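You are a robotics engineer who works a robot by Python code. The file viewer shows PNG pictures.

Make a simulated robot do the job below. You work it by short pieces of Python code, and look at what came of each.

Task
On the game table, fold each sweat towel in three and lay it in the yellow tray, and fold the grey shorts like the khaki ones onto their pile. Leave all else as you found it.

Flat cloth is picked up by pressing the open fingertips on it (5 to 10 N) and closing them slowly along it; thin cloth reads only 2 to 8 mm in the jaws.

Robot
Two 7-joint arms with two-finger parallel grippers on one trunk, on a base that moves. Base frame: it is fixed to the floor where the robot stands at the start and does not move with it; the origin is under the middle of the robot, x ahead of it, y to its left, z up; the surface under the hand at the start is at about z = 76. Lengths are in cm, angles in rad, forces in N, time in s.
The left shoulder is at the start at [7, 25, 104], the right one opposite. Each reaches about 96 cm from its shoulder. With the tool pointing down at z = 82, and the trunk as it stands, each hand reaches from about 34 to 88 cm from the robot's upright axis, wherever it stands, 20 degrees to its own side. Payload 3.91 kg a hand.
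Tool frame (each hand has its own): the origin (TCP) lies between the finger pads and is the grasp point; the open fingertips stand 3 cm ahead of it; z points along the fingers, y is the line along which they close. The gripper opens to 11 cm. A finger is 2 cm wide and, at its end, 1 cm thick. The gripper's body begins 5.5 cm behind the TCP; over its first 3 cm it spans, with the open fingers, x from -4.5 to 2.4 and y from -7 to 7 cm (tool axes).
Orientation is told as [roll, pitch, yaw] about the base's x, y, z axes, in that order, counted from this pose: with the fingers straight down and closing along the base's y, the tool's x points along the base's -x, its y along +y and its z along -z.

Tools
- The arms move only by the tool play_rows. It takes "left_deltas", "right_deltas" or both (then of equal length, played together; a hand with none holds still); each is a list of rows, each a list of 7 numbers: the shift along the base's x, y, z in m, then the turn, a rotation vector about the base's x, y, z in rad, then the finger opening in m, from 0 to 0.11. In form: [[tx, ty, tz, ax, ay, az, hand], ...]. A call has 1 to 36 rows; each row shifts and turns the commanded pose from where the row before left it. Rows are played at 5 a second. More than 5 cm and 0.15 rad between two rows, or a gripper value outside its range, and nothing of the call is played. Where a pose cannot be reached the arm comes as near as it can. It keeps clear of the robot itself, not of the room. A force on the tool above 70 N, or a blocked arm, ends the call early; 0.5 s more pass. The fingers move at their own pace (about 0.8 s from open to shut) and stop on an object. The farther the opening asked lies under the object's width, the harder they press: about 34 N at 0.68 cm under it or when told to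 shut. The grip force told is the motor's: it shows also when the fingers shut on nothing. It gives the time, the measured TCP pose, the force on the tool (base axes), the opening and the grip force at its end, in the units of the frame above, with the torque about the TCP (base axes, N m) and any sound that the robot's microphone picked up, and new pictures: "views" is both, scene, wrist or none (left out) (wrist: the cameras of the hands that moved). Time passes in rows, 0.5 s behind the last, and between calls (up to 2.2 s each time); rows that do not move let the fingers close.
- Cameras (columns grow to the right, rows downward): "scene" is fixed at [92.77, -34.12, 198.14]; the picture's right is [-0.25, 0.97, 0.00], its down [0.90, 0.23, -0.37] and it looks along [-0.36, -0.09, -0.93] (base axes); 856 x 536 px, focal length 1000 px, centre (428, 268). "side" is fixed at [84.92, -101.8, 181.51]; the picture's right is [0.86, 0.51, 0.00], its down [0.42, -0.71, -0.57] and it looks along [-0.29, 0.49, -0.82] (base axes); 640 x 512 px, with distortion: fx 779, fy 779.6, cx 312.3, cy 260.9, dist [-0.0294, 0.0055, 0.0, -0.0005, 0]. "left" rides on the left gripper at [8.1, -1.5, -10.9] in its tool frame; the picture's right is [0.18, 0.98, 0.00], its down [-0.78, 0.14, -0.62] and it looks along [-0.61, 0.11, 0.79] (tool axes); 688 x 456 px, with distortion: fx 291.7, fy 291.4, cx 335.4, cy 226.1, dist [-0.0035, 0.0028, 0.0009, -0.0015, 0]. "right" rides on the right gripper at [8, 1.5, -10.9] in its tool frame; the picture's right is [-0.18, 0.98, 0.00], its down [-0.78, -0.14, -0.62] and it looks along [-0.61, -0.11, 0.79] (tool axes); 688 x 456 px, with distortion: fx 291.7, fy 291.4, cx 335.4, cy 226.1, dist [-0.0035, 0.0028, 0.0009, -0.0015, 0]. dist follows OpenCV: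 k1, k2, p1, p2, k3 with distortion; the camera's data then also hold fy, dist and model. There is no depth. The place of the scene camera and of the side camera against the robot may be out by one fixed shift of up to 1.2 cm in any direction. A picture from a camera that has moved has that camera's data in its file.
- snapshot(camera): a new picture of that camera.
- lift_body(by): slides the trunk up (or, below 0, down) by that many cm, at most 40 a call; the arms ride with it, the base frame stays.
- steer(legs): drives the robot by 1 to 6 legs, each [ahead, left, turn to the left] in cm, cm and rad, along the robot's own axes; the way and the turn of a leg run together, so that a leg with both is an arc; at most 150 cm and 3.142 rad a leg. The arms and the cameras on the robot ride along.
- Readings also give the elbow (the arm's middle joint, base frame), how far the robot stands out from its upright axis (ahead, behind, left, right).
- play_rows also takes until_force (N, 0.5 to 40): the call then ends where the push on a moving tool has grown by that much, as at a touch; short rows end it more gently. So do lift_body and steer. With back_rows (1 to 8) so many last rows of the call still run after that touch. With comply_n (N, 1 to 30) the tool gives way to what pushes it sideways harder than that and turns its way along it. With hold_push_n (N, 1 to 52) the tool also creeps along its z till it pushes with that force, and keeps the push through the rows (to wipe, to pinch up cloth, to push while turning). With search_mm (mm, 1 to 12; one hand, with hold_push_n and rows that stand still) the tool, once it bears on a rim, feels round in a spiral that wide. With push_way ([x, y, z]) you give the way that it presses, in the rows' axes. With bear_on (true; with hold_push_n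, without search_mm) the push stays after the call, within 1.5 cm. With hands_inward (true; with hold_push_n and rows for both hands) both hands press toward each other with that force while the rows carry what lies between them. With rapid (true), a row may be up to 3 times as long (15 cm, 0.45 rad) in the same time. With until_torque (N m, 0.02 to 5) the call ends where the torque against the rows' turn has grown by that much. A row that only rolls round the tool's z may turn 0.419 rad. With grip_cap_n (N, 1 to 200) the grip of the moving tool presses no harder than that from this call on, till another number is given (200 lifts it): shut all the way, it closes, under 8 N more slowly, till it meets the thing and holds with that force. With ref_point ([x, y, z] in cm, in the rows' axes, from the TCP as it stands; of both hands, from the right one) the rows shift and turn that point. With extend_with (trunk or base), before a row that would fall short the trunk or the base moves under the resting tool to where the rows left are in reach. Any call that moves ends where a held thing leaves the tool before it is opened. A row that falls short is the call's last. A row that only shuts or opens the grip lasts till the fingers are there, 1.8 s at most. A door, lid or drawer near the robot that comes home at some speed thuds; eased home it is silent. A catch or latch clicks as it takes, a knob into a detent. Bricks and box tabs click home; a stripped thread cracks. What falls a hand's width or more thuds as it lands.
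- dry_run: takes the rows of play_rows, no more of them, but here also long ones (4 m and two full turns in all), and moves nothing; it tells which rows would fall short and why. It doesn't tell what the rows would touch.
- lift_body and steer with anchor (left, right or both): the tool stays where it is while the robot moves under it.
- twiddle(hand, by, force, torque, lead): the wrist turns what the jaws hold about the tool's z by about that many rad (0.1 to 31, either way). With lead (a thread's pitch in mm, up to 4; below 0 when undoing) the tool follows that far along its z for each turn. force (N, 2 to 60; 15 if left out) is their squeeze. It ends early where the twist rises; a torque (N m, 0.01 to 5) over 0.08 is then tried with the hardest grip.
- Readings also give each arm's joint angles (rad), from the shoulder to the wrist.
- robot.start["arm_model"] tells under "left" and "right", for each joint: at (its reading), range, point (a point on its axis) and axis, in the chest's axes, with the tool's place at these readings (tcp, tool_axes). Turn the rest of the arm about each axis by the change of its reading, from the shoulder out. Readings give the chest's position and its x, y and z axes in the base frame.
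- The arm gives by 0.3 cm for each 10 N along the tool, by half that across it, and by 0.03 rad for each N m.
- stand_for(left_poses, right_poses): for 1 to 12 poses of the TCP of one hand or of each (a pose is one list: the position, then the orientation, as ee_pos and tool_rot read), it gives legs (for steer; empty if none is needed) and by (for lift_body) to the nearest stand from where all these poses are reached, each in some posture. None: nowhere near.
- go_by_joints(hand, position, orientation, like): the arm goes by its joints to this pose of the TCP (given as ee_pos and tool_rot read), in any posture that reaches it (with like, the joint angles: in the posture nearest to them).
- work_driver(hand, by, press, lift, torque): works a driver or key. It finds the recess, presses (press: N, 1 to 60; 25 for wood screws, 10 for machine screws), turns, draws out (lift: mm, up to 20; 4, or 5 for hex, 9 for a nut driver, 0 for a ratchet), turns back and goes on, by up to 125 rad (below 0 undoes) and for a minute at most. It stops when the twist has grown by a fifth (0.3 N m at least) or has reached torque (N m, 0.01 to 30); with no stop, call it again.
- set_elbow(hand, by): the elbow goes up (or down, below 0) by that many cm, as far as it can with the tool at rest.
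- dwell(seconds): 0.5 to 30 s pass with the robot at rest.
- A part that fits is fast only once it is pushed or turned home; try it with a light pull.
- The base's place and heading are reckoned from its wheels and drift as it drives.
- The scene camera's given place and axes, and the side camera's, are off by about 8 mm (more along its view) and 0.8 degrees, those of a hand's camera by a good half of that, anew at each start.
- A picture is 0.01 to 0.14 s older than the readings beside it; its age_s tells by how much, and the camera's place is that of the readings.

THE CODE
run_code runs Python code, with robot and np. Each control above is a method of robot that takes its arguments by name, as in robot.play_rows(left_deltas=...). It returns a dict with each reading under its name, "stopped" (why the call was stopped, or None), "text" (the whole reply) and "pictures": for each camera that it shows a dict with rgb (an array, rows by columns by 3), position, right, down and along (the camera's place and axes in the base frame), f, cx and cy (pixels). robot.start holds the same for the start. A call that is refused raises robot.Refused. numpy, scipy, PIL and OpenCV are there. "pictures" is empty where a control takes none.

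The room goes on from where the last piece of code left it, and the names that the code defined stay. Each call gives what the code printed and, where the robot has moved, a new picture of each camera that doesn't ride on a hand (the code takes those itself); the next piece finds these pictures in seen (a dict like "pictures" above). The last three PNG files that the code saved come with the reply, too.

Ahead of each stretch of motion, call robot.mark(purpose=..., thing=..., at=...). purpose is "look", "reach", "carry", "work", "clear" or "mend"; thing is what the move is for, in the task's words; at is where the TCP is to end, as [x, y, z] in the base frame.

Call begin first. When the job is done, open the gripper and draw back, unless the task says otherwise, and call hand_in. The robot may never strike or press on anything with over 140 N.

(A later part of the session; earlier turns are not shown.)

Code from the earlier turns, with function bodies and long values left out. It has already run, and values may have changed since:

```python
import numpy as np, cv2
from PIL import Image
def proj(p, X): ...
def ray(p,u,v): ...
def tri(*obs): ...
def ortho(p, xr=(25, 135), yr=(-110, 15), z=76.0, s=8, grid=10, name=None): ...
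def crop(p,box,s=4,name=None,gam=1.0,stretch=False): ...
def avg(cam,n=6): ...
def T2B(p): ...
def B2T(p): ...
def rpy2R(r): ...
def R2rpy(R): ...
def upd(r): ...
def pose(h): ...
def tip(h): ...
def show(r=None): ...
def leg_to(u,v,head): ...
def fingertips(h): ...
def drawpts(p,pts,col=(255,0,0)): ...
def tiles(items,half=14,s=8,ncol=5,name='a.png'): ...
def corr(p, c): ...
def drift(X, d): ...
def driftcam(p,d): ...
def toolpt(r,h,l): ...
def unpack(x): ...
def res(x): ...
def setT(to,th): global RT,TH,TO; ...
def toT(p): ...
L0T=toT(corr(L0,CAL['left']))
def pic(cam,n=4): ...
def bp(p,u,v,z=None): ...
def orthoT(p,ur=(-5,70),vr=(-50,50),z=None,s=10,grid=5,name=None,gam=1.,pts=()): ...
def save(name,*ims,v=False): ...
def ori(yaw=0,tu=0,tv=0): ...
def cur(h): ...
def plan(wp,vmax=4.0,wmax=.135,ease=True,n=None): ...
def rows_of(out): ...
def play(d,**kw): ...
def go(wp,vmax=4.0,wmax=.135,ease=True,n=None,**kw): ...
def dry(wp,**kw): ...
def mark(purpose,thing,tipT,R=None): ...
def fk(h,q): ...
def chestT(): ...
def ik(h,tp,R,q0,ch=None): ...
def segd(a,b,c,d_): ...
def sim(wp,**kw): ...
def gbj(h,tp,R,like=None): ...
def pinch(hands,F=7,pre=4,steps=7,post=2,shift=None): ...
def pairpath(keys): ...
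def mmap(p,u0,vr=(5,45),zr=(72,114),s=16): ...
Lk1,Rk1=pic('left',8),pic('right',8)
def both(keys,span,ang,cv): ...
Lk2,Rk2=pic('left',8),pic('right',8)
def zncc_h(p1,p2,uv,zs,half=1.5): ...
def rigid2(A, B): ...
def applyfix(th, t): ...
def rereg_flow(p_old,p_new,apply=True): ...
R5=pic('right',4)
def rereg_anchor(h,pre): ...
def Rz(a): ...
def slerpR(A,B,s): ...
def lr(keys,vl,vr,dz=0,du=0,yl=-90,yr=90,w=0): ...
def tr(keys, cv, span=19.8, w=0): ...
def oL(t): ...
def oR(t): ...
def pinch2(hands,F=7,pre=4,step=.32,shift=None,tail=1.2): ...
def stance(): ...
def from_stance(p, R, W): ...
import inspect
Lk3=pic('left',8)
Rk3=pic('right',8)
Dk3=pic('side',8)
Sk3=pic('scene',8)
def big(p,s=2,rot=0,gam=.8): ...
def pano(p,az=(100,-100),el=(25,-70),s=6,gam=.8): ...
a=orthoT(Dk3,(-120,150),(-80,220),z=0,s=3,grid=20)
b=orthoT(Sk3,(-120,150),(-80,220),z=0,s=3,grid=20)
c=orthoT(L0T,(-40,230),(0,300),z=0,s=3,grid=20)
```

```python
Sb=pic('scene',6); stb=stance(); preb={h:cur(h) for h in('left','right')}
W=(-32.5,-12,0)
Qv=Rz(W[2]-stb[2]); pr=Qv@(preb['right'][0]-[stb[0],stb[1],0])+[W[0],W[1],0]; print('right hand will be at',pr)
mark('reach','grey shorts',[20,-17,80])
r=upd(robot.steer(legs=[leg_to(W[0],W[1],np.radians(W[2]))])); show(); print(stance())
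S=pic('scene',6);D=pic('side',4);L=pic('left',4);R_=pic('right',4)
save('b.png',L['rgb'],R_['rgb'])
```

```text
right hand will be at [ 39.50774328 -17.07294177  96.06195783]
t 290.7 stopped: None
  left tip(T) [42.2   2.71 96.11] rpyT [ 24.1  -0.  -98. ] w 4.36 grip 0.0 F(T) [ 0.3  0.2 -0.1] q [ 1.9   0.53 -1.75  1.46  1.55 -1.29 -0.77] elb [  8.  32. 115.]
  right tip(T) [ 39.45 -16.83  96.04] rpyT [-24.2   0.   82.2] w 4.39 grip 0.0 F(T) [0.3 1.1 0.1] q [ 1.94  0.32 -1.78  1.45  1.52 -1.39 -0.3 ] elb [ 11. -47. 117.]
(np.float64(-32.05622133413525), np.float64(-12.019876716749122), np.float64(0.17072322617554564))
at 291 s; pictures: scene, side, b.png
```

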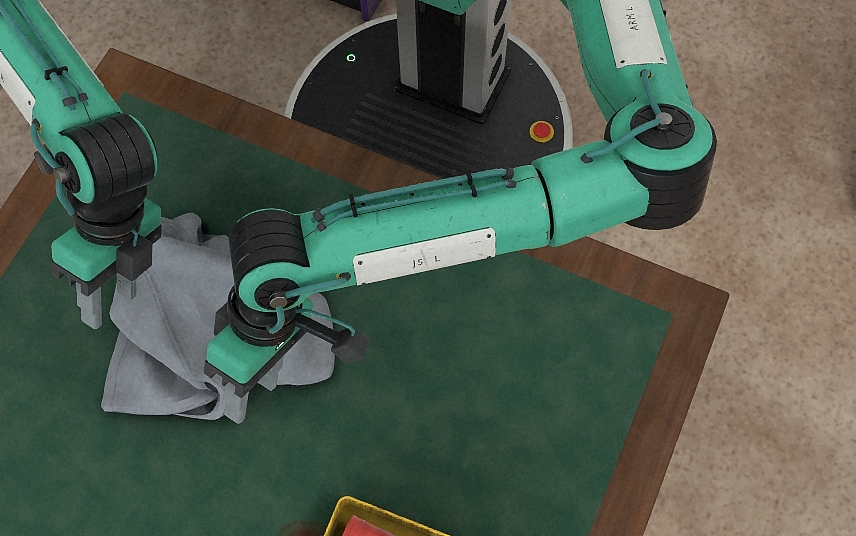

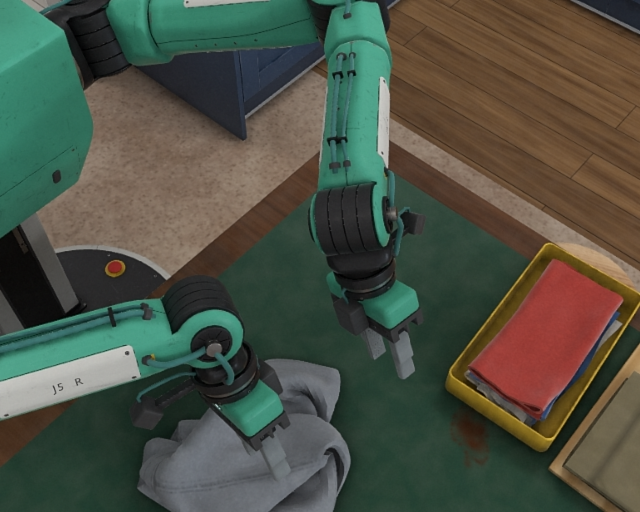

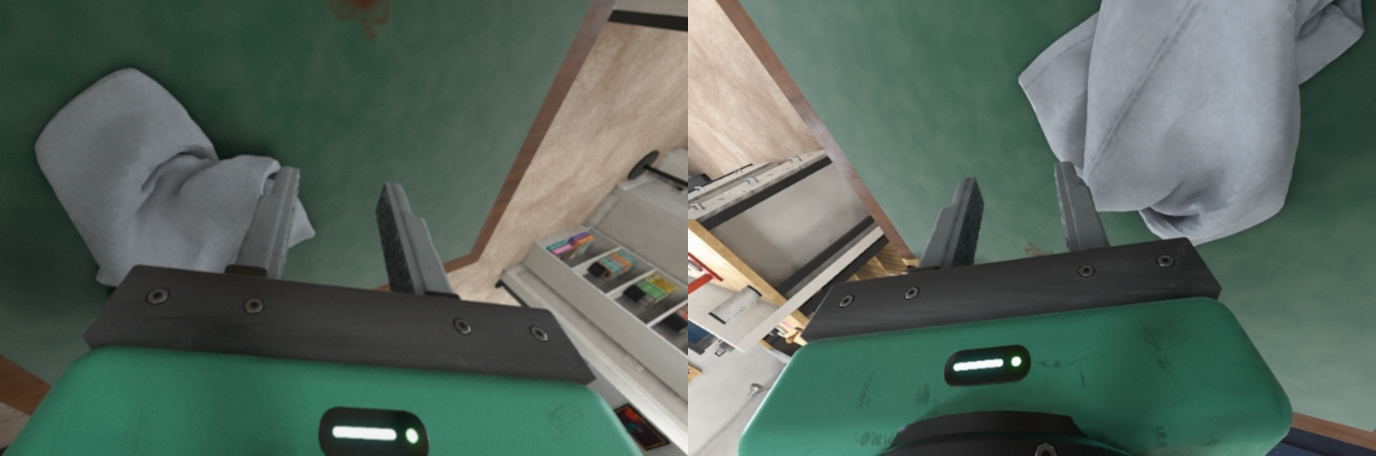

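```python
def blob(p,u,v,kind,r=14):
    a=p['rgb'][v-r:v+r+1,u-r:u+r+1].astype(float)
    if kind=='red': m=np.clip(a[...,0]-1.8*a[...,1]-20,0,None)>10
    else: m=np.clip(a[...,1]-130,0,None)
    yy,xx=np.mgrid[-r:r+1,-r:r+1]; m=m.astype(float); return u+(xx*m).sum()/m.sum(),v+(yy*m).sum()/m.sum()
e0=blob(Sb,658,166,'red'); l0=blob(Sb,451,113,'g',8); e1=blob(S,541,131,'red'); l1=blob(S,351,58,'g',8)
print(e0,l0,e1,l1)
E1=tri((S,*e1),(D,*blob(D,115,268,'red'))); print('estop now',E1)
zE=E1[0][2]
def inrobot(X,st): return Rz(-st[2])@(X-[st[0],st[1],0])
def fromrobot(x,st): return Rz(st[2])@x+[st[0],st[1],0]
EST=inrobot(bp(Sb,*e0,zE),stb); LED=inrobot(bp(Sb,*l0,zE-2),stb); print(EST,LED)
pred=[fromrobot(EST,stance()),fromrobot(LED,stance())]; obs=[bp(S,*e1,zE),bp(S,*l1,zE-2)]
print(np.round(pred,2),np.round(obs,2)); th,t,e=rigid2(obs,pred); print(np.degrees(th),t,e)
tips=[B2T(x) for h in('left','right') for x in fingertips(h)]
a=crop(drawpts(S,tips),(70,290,130,350),8); b=crop(drawpts(S,tips),(205,380,265,440),8); c=crop(drawpts(D,tips),(355,325,425,385),8); d=crop(drawpts(D,tips),(235,425,305,485),8)
save('a.png',a,b); save('b.png',c,d)
tipsb=[preb[h][0]+s*(preb[h][2]/2+.5)*preb[h][1][:,1] for h in preb for s in(1,-1)]
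save('c.png',crop(drawpts(Sb,tipsb),(355,420,415,480),8),crop(drawpts(Dk3,tipsb),(410,235,490,295),8))
```

```text
(np.float64(658.655), np.float64(163.855)) (np.float64(450.57653664302603), np.float64(112.71867612293144)) (np.float64(541.5473684210526), np.float64(129.76842105263157)) (np.float64(350.51681861049985), np.float64(57.210625589437285))
estop now (array([-40.76767001,   9.31627682,  28.87318256]), [np.float64(0.30576105145836124), np.float64(0.3057610514583301)])
[-7.7029349  21.06103999 28.87318256] [ -8.8468126  -20.72912924  26.87318256]
[[-39.82   9.02  28.87]
 [-40.84 -32.78  26.87]] [[-40.42   9.4   28.87]
 [-41.53 -32.8   26.87]]
-0.10145070026738962 [-0.62089355  0.10634562] [0.20451994 0.20451994]
at 291 s; pictures: a.png, b.png, c.png
```

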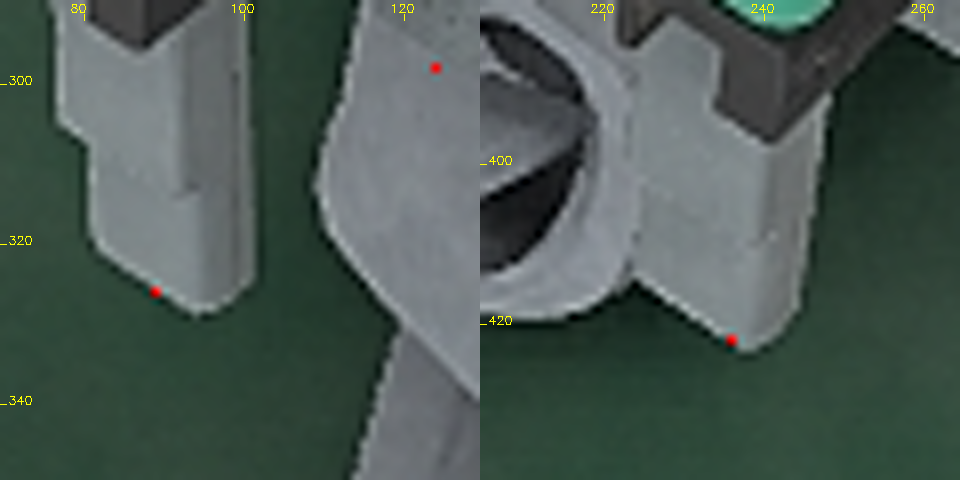

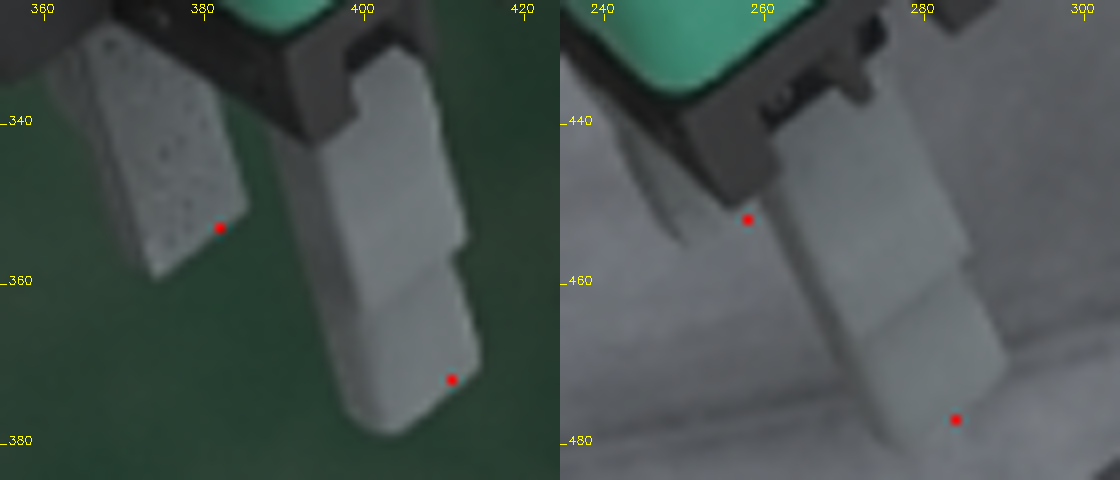

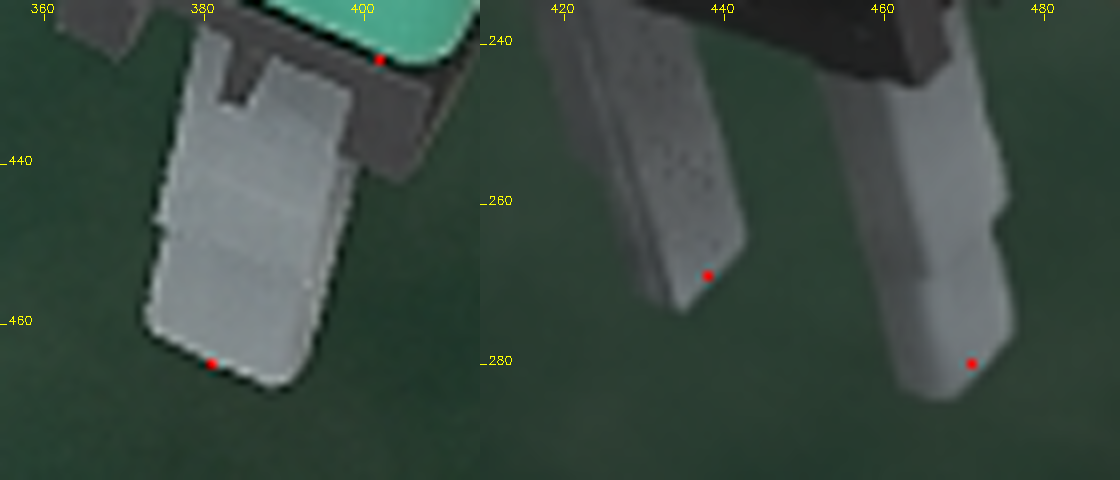

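```python
applyfix(np.radians(-.1),np.array([-.42,.05]))
wp={'right':[([27,-19,96],ori(45,22),5),([16,-19,90],ori(5,20),6)],
    'left':[([33,8,96],ori(-80,20),4.5),([22,10,95],ori(-60,15),5)]}
r=dry(wp)
if 'short' not in r['text']:
    r=go(wp)
    S=pic('scene',6);D=pic('side',4);L=pic('left',6);R_=pic('right',6)
    Image.fromarray(np.rot90(crop(R_,(130,40,560,290),3,stretch=False),2).copy()).save('a.png'); save('b.png',L['rgb'],R_['rgb'])
```

```text
12 every row is in reach
rows 12
t 294.3 stopped: None
  left tip(T) [22.04 10.02 95.  ] rpyT [ 12.9  -7.3 -60.7] w 4.95 grip 0.1 F(T) [ 0.1 -0.1 -0.1] q [ 2.03  0.88 -1.77  2.05  1.66 -1.47  0.11] elb [ -1.  43. 116.]
  right tip(T) [ 16.01 -18.96  89.99] rpyT [ -2.1 -19.9   5.5] w 5.97 grip 0.0 F(T) [ 0.   1.  -0.2] q [ 1.96  0.54 -1.76  2.2   1.49 -1.41  1.57] elb [  7. -55. 117.]
["left joints allow a turn about the tool's z of: [2.967, -2.793]", "right joints allow a turn about the tool's z of: [1.396, -4.538]"]
at 294 s; pictures: scene, side, a.png, b.png
```

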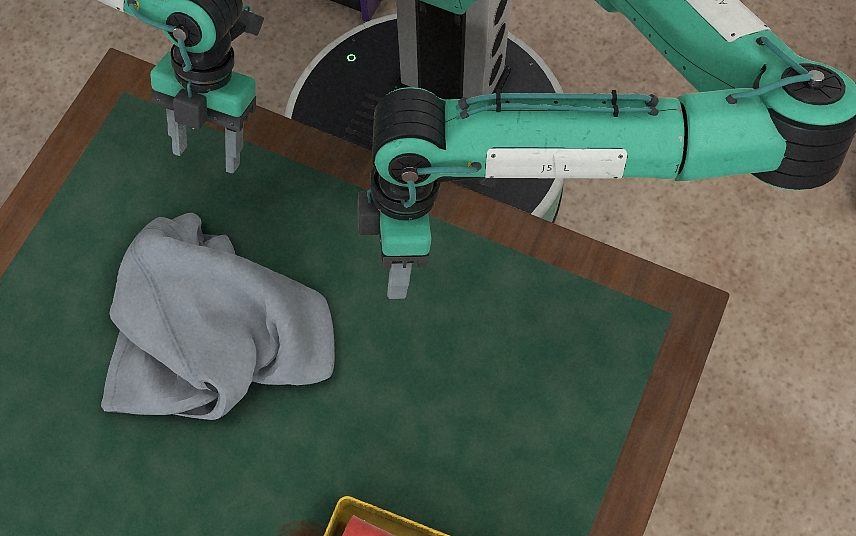

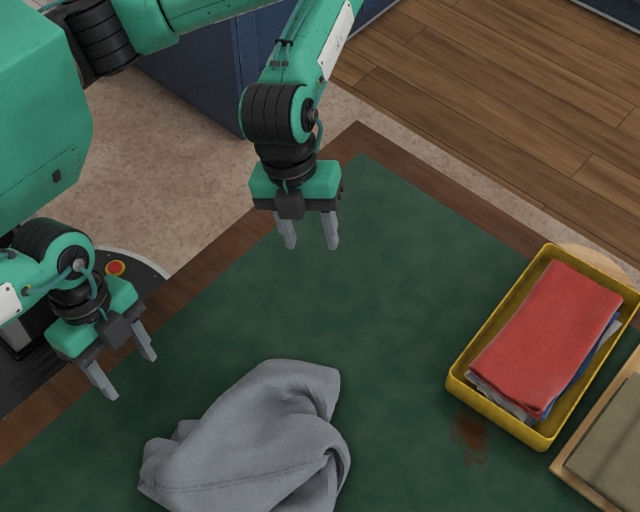

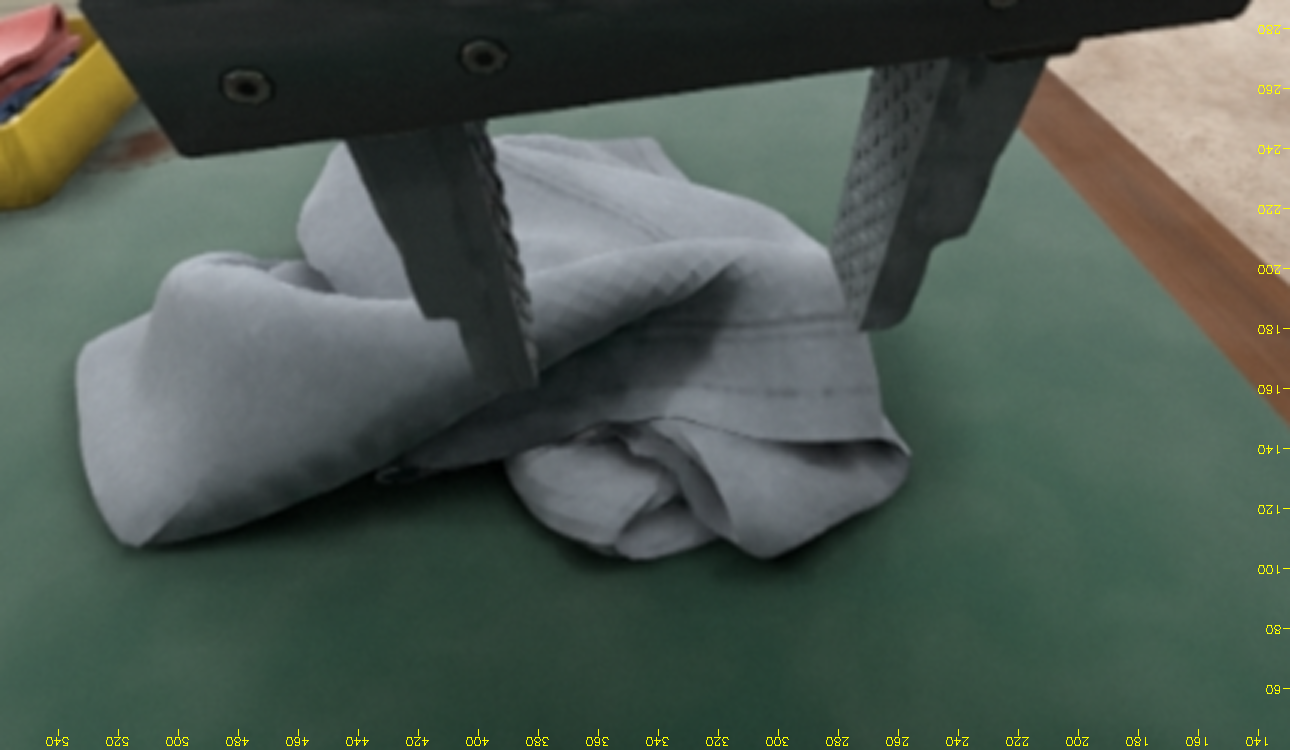

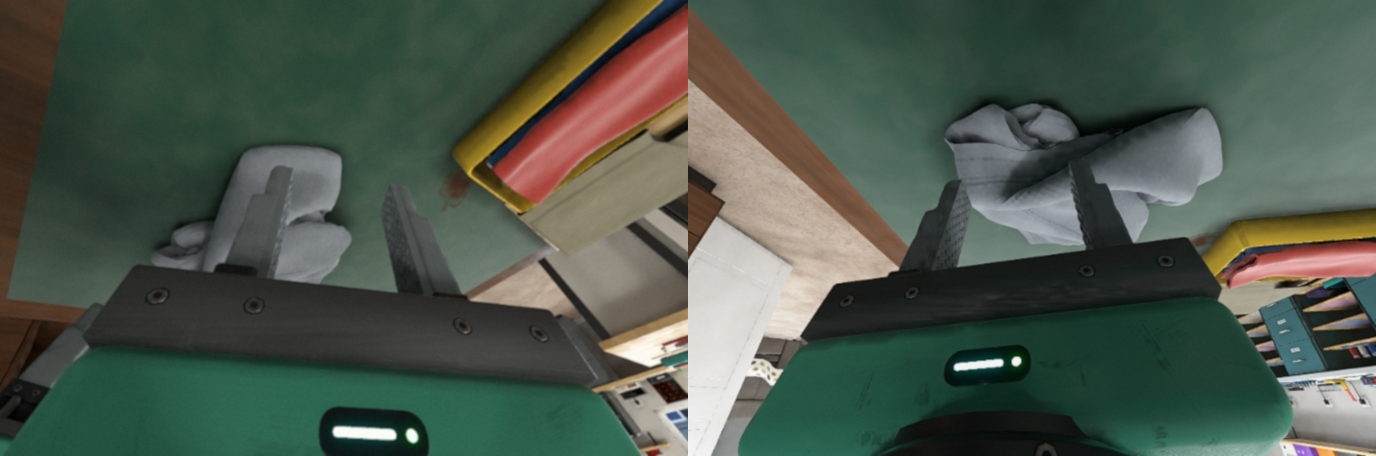

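```python
Rs1=pic('right',16); Ss1=pic('scene',10); Ds1=pic('side',10); Ls1=pic('left',10)
def cropR(p,box,s,gam=.55,lo=5,hi=190):
    # upright (180 deg turned) crop, with labels in original pixel numbers
    a=p['rgb'][box[1]:box[3],box[0]:box[2]].astype(np.float32); a=cv2.resize(a,None,fx=s,fy=s,interpolation=cv2.INTER_CUBIC)
    a=(255*np.clip((a-lo)/(hi-lo),0,1)**gam).astype(np.uint8); a=np.ascontiguousarray(a[::-1,::-1])
    for u in range((box[0]//10+1)*10,box[2],10):
        x=int((box[2]-u-.5)*s); cv2.line(a,(x,14),(x,20),(255,255,0),1)
        if u%20==0: cv2.putText(a,str(u),(x-10,12),0,.4,(255,255,0),1)
    for v in range((box[1]//10+1)*10,box[3],10):
        y=int((box[3]-v-.5)*s); cv2.line(a,(0,y),(6,y),(255,255,0),1)
        if v%20==0: cv2.putText(a,str(v),(8,y+4),0,.4,(255,255,0),1)
    return a
Image.fromarray(cropR(Rs1,(245,90,455,215),6)).save('a.png')
Image.fromarray(cropR(Rs1,(350,95,545,200),6,gam=.45,hi=150)).save('b.png')
orthoT(Rs1,(12,40),(-32,8),z=77.5,s=28,gam=.6,name='c.png')
```

```text
at 294 s; pictures: a.png, b.png, c.png
```

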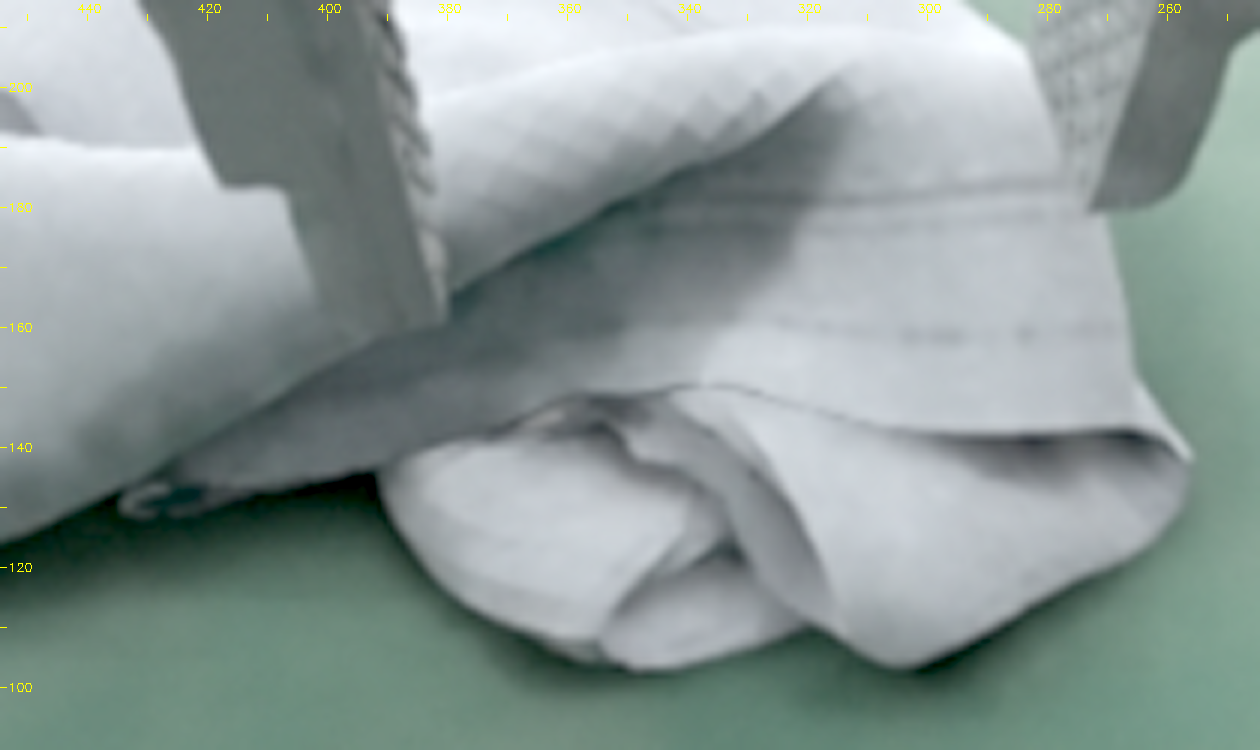

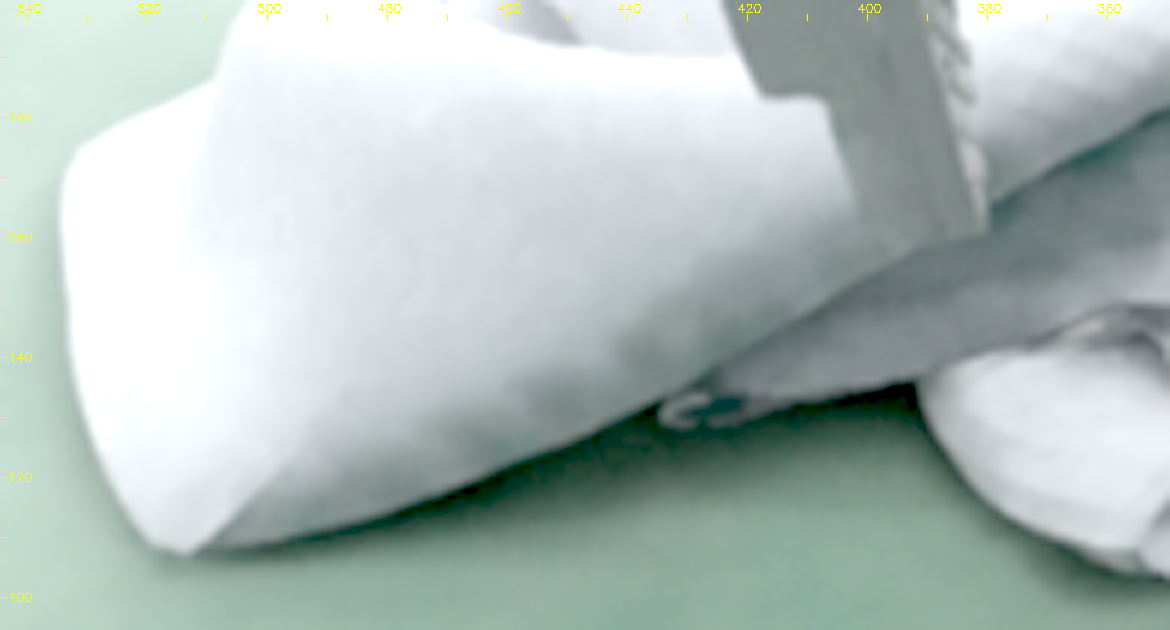

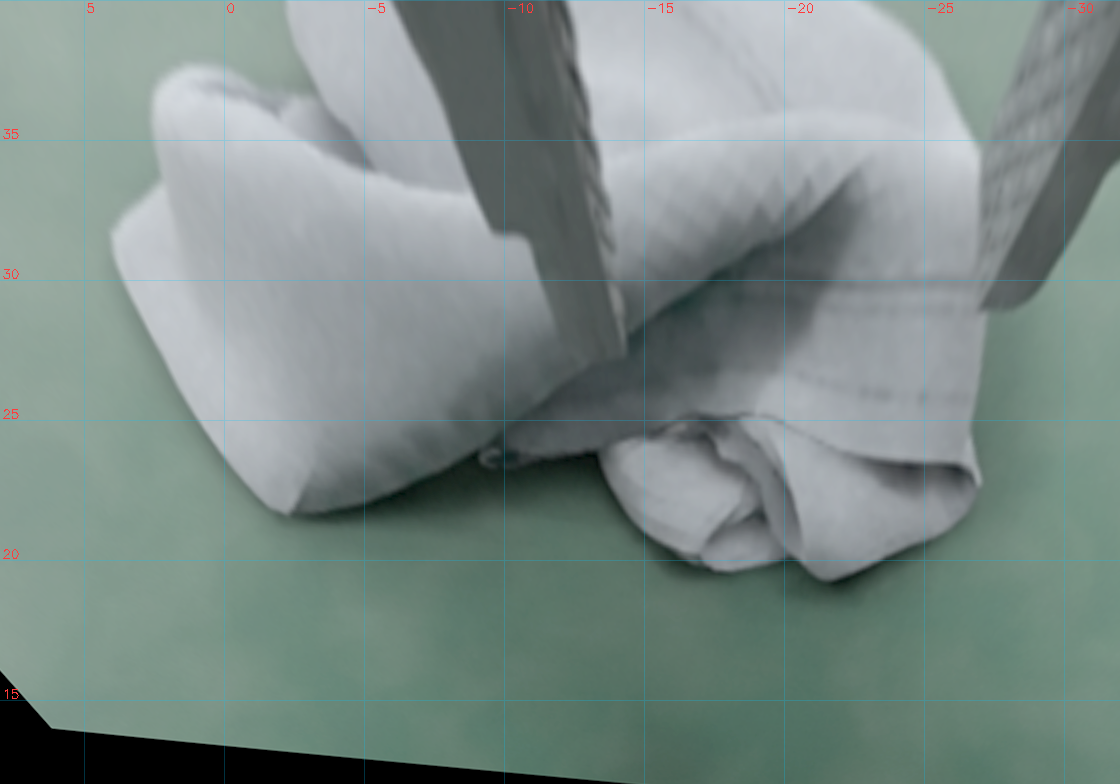

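```python
for z in(76.7,77.2): print(z,'A',bp(Rs1,434,131,z).round(1),'edge',bp(Rs1,420,131,z).round(1),bp(Rs1,400,135,z).round(1),'rose',bp(Rs1,392,135,z).round(1))
wp={'right':[([14,-27,90],ori(20,20),6),([14,-31,89],ori(38,22),6),([14,-31.5,88.5],ori(42,22),6)],
    'left':[([19.5,-3,89],ori(-80,12),5),([19,-10.5,82],ori(-90,10),5),([19.3,-11.3,78.4],ori(-90,10),5)]}
sim(wp); r=dry(wp)
```

```text
76.7 A [24.4 -8.8 76.7] edge [ 24.2 -10.3  76.7] [ 24.6 -12.3  76.7] rose [ 24.5 -13.2  76.7]
77.2 A [24.  -9.  77.2] edge [ 23.8 -10.4  77.2] [ 24.1 -12.4  77.2] rose [ 24.  -13.3  77.2]
2  l e0.0 q[ 2.   0.7 -1.8  2.1  1.7 -1.4  0.1] elb[  3.  39. 116.] r e0.0 q[ 2.   0.6 -1.8  2.3  1.5 -1.4  1.4] elb[  5. -59. 117.] gap 27.9
5  l e0.0 q[ 1.9  0.5 -1.8  2.   1.6 -1.4  0.1] elb[  9.  31. 115.] r e0.0 q[ 2.   0.8 -1.8  2.3  1.5 -1.4  1.1] elb[  1. -64. 115.] gap 23.6
8  l e0.0 q[ 1.8  0.3 -1.9  1.9  1.5 -1.3  0. ] elb[ 12.  25. 111.] r e0.0 q[ 2.   0.9 -1.9  2.4  1.4 -1.4  0.8] elb[ -2. -67. 114.] gap 20.6
9  l e0.0 q[ 1.7  0.3 -1.9  1.9  1.5 -1.3  0. ] elb[ 13.  24. 110.] r e0.0 q[ 2.   0.9 -1.9  2.4  1.4 -1.4  0.7] elb[ -2. -67. 114.] gap 20.5
9 every row is in reach
at 294 s; pictures: scene, side
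```

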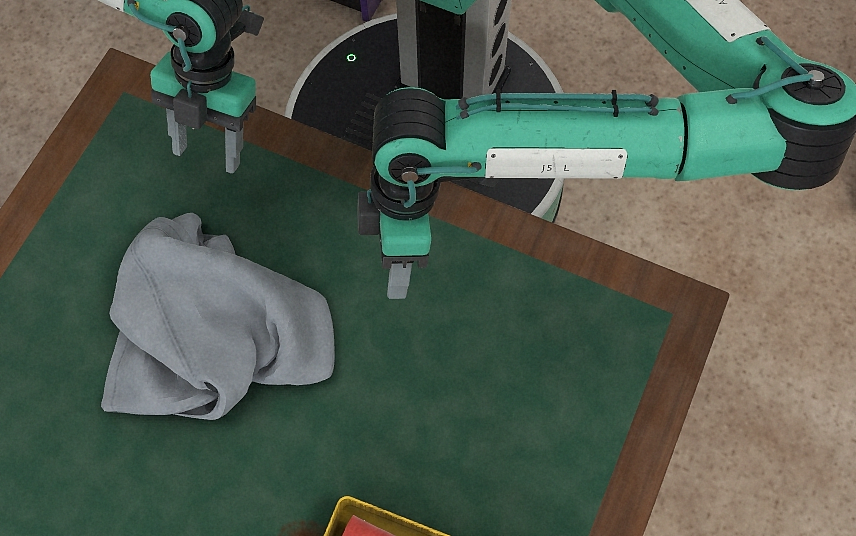

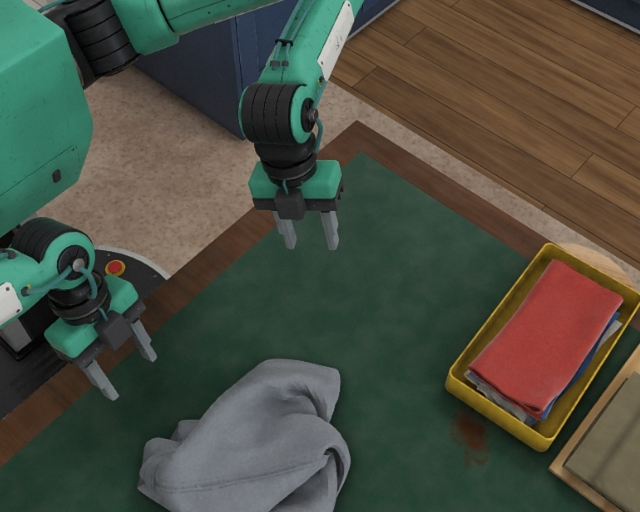

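```python
mark('reach','grey shorts',[24.5,-11.3,77])
r=go(wp,vmax=3.5)
S=pic('scene',4);D=pic('side',4);L=pic('left',6);R_=pic('right',6)
Image.fromarray(cropR(R_,(280,60,600,270),4)).save('a.png'); Image.fromarray(cropR(L,(180,60,520,280),3)).save('b.png')
```

```text
rows 10
t 297.4 stopped: None
  left tip(T) [ 19.28 -11.31  78.44] rpyT [ 10.   -0.3 -90. ] w 4.95 grip 0.0 F(T) [ 0.5 -0.  -0.2] q [ 1.75  0.33 -1.86  1.92  1.47 -1.29  0.03] elb [ 12.  24. 110.]
  right tip(T) [ 14.   -31.48  88.5 ] rpyT [-14.6 -16.2  43.6] w 5.97 grip 0.0 F(T) [-0.1  1.   0.3] q [ 2.    0.92 -1.86  2.4   1.4  -1.37  0.76] elb [ -2. -67. 114.]
["left joints allow a turn about the tool's z of: [2.967, -2.967]", "right joints allow a turn about the tool's z of: [2.269, -3.665]"]
at 297 s; pictures: scene, side, a.png, b.png
```

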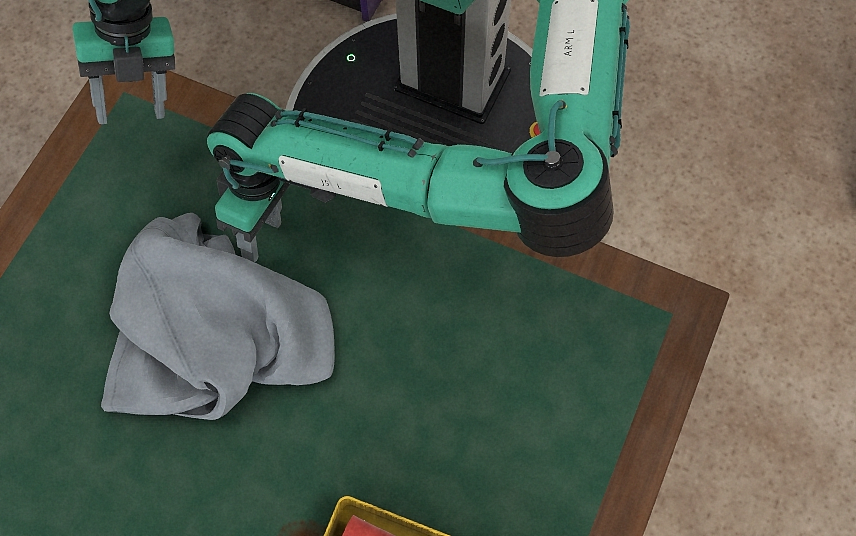

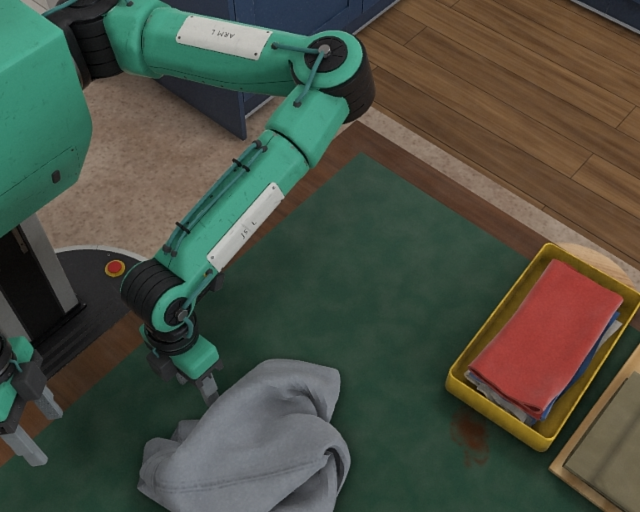

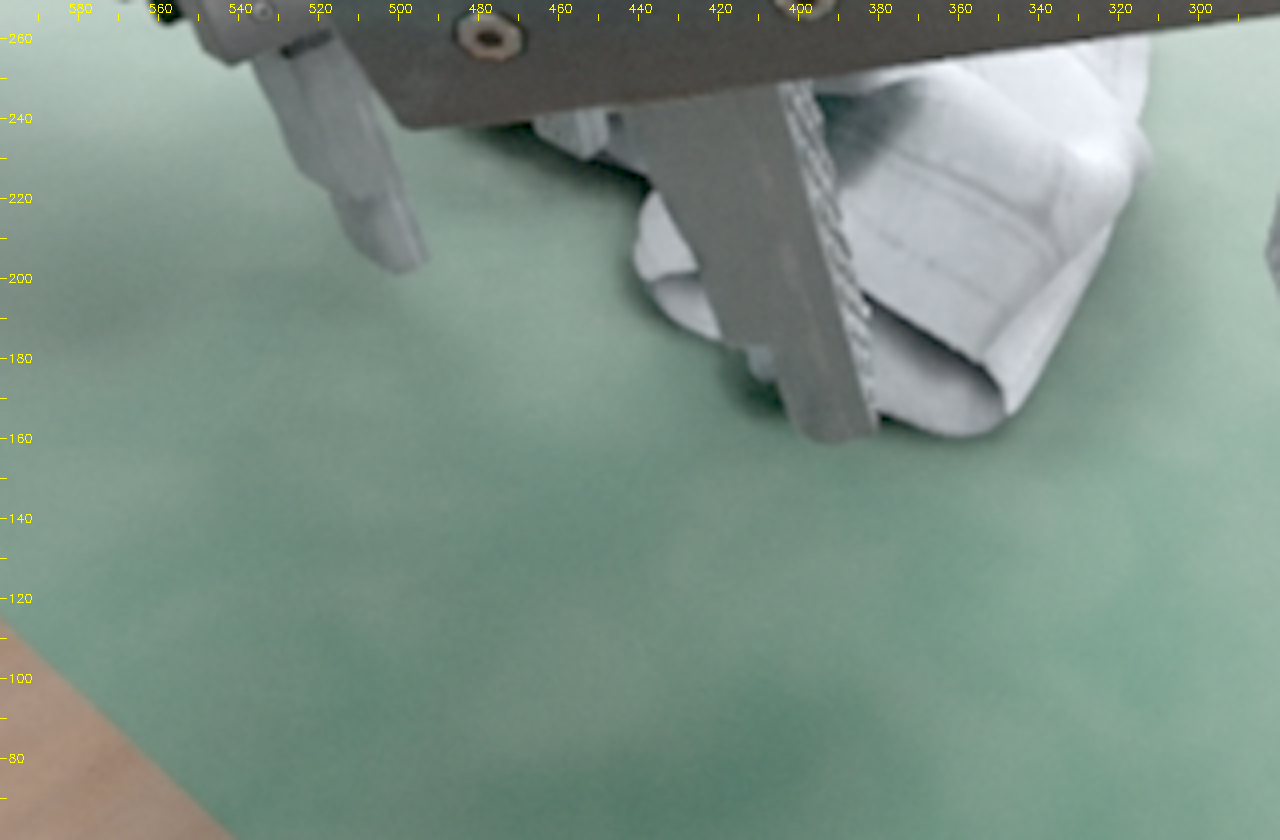

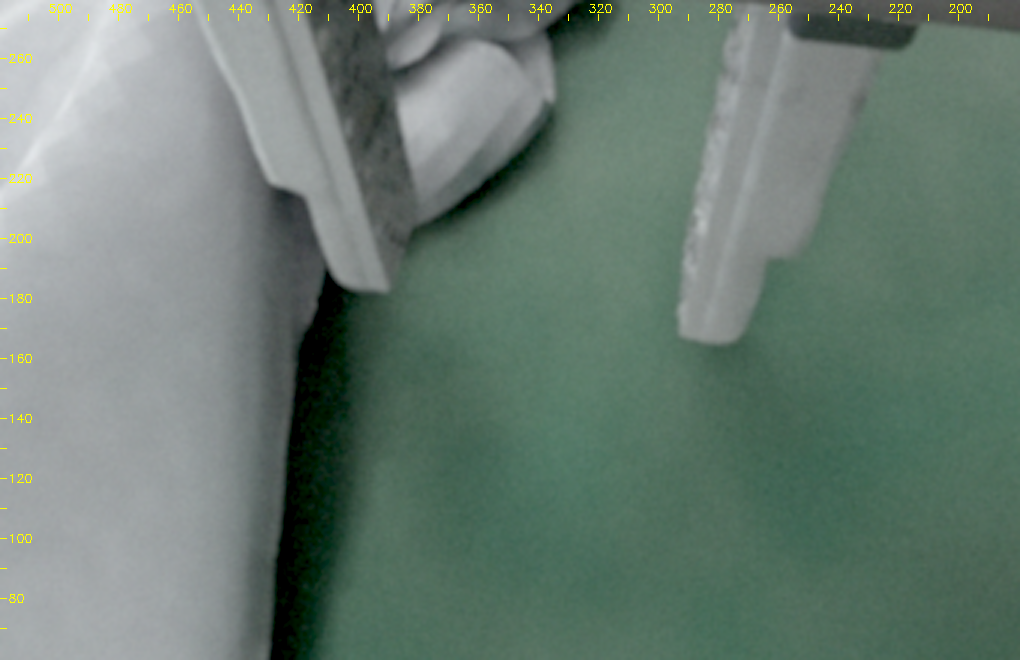

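```python
print(tri((L,421,163),(Rs1,434,131)), tri((L,415,178),(Rs1,420,132)))
print('centre seam at waist',tri((R_,354,180),(Rs1,265,142)))
print('rose',tri((L,335,245),(Rs1,355,105)))
Image.fromarray(cropR(L,(370,120,460,240),8,gam=.4,hi=120,lo=0)).save('a.png')
print([B2T(x).round(1) for x in fingertips('left')])
```

```text
(array([23.57580464, -9.23660208, 77.76865182]), [np.float64(0.0984097643520807), np.float64(0.09840976435208557)]) (array([ 23.91650465, -10.45771024,  77.28394796]), [np.float64(0.0467922339552655), np.float64(0.046792233955269026)])
centre seam at waist (array([ 22.83146641, -26.02992364,  78.3308591 ]), [np.float64(0.2060412508430194), np.float64(0.20604125084301284)])
rose (array([ 20.51833439, -16.85502046,  76.39634201]), [np.float64(0.16234771819073707), np.float64(0.16234771819073782)])
[array([ 22.2, -11.3,  79. ]), array([ 16.3, -11.3,  77.9])]
at 297 s; pictures: a.png
```

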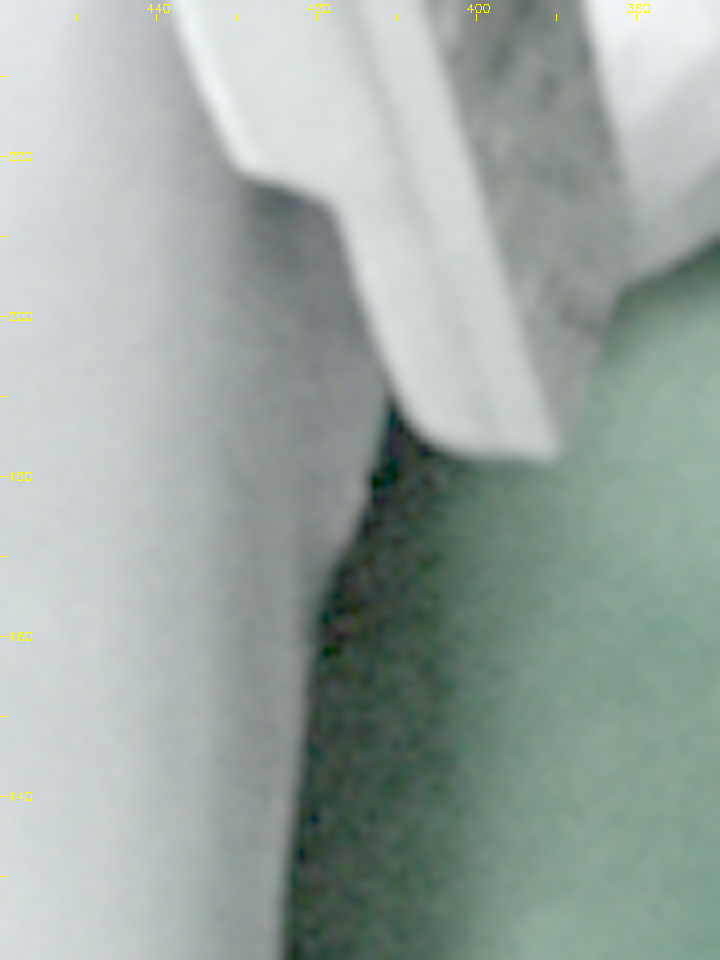

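```python
r=go({'left':[([21.0,-11.3,78.05],ori(-90,10),5),([24.3,-11.3,77.9],ori(-90,10),5)]},vmax=1.3)
L=pic('left',8);S=pic('scene',4)
Image.fromarray(cropR(L,(230,90,500,280),4,gam=.45,hi=150,lo=0)).save('a.png'); crop(S,(170,190,350,340),5,'b.png')
```

```text
rows 6
t 299.1 stopped: None
  left tip(T) [ 24.29 -11.27  77.89] rpyT [ 10.2   0.5 -90. ] w 4.95 grip 0.0 F(T) [-0.8  0.5  0.4] q [ 1.74  0.31 -1.87  1.77  1.49 -1.28 -0.1 ] elb [ 13.  24. 110.]
  right tip(T) [ 13.99 -31.48  88.5 ] rpyT [-14.6 -16.2  43.6] w 5.97 grip 0.1 F(T) [-0.   1.2  0.4] q [ 2.    0.92 -1.87  2.4   1.4  -1.37  0.76] elb [ -2. -67. 114.]
["left joints allow a turn about the tool's z of: [2.793, -3.142]"]
at 299 s; pictures: scene, side, a.png, b.png
```

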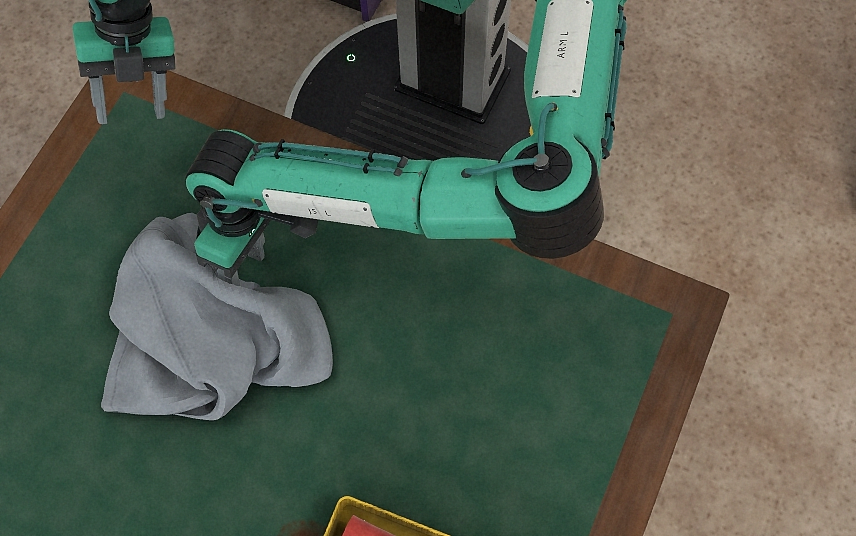

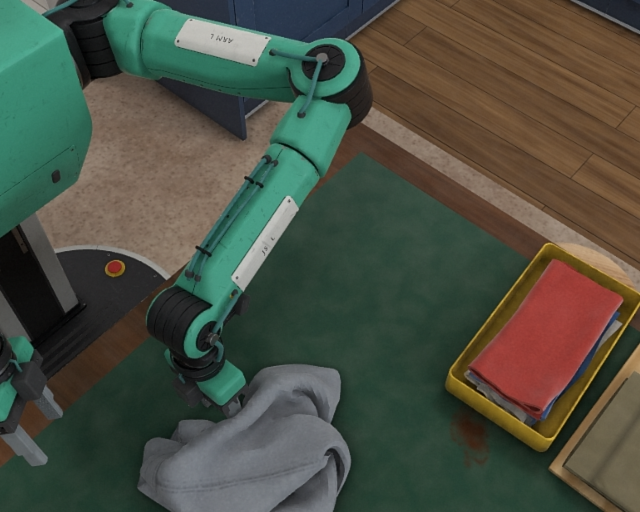

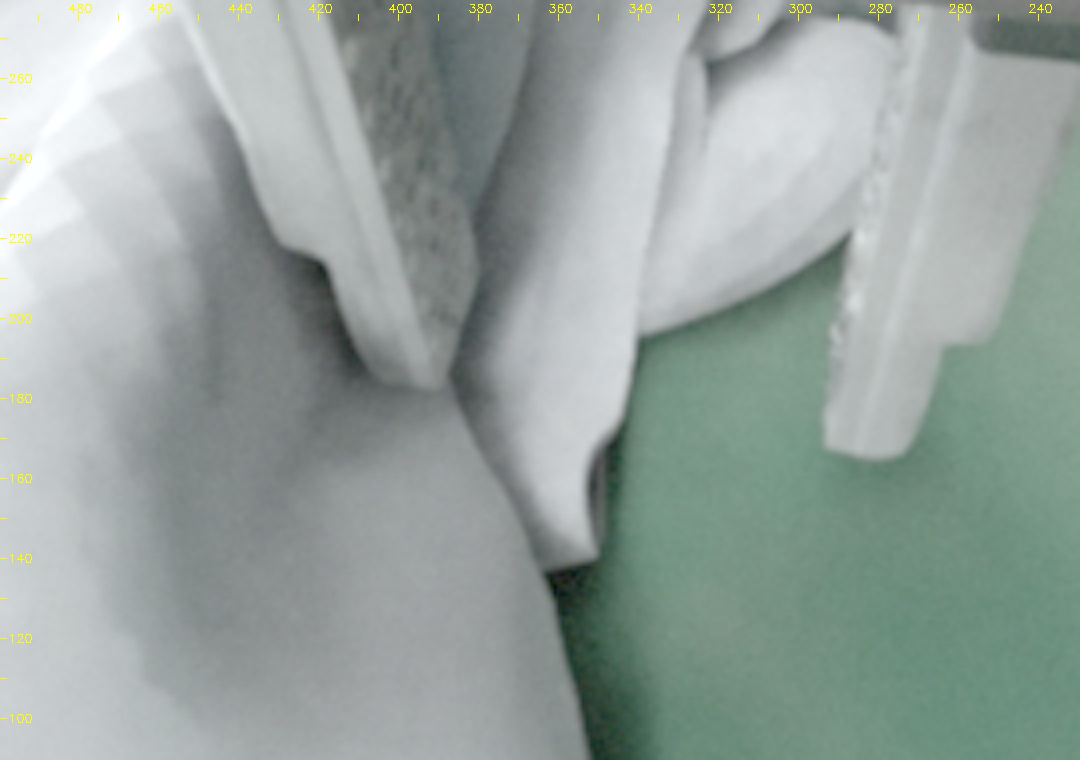

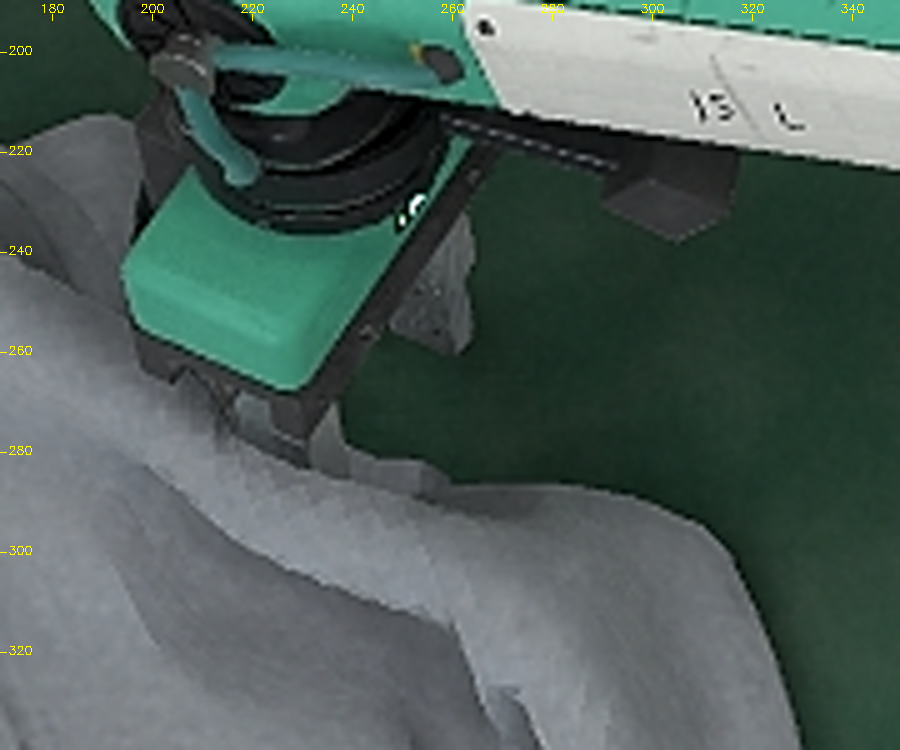

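```python
r=go({'left':[([24.5,-11.2,77.2],ori(-90,9),5)]},n=2,ease=False)
r=pinch2(['left'],F=6,pre=3,step=.38,shift={'left':[2.0,0,-.2]})
L=pic('left',8)
Image.fromarray(cropR(L,(230,90,500,280),4,gam=.45,hi=150,lo=0)).save('a.png')
```

```text
rows 2
t 299.8 stopped: None
  left tip(T) [ 24.55 -11.2   77.26] rpyT [  9.   -0.  -89.9] w 4.92 grip 0.1 F(T) [-0.8  0.3  1.3] q [ 1.72  0.31 -1.87  1.75  1.5  -1.27 -0.12] elb [ 13.  24. 109.]
  right tip(T) [ 14.   -31.48  88.5 ] rpyT [-14.6 -16.2  43.6] w 5.97 grip 0.0 F(T) [-0.   1.2  0.2] q [ 2.    0.92 -1.87  2.4   1.4  -1.37  0.76] elb [ -2. -67. 114.]
["left joints allow a turn about the tool's z of: [2.793, -3.142]"]
t 303.4 stopped: None
  left tip(T) [ 26.42 -11.26  76.67] rpyT [  8.6  -0.3 -90.5] w 0.36 grip 10.7 F(T) [-3.9  0.5  6.2] q [ 1.7   0.3  -1.86  1.68  1.51 -1.27 -0.19] elb [ 13.  23. 108.]
  right tip(T) [ 13.97 -31.48  88.5 ] rpyT [-14.6 -16.2  43.6] w 5.97 grip 0.0 F(T) [-0.1  1.1  0.3] q [ 2.    0.92 -1.87  2.4   1.4  -1.37  0.76] elb [ -2. -67. 114.]
at 303 s; pictures: scene, side, a.png
```

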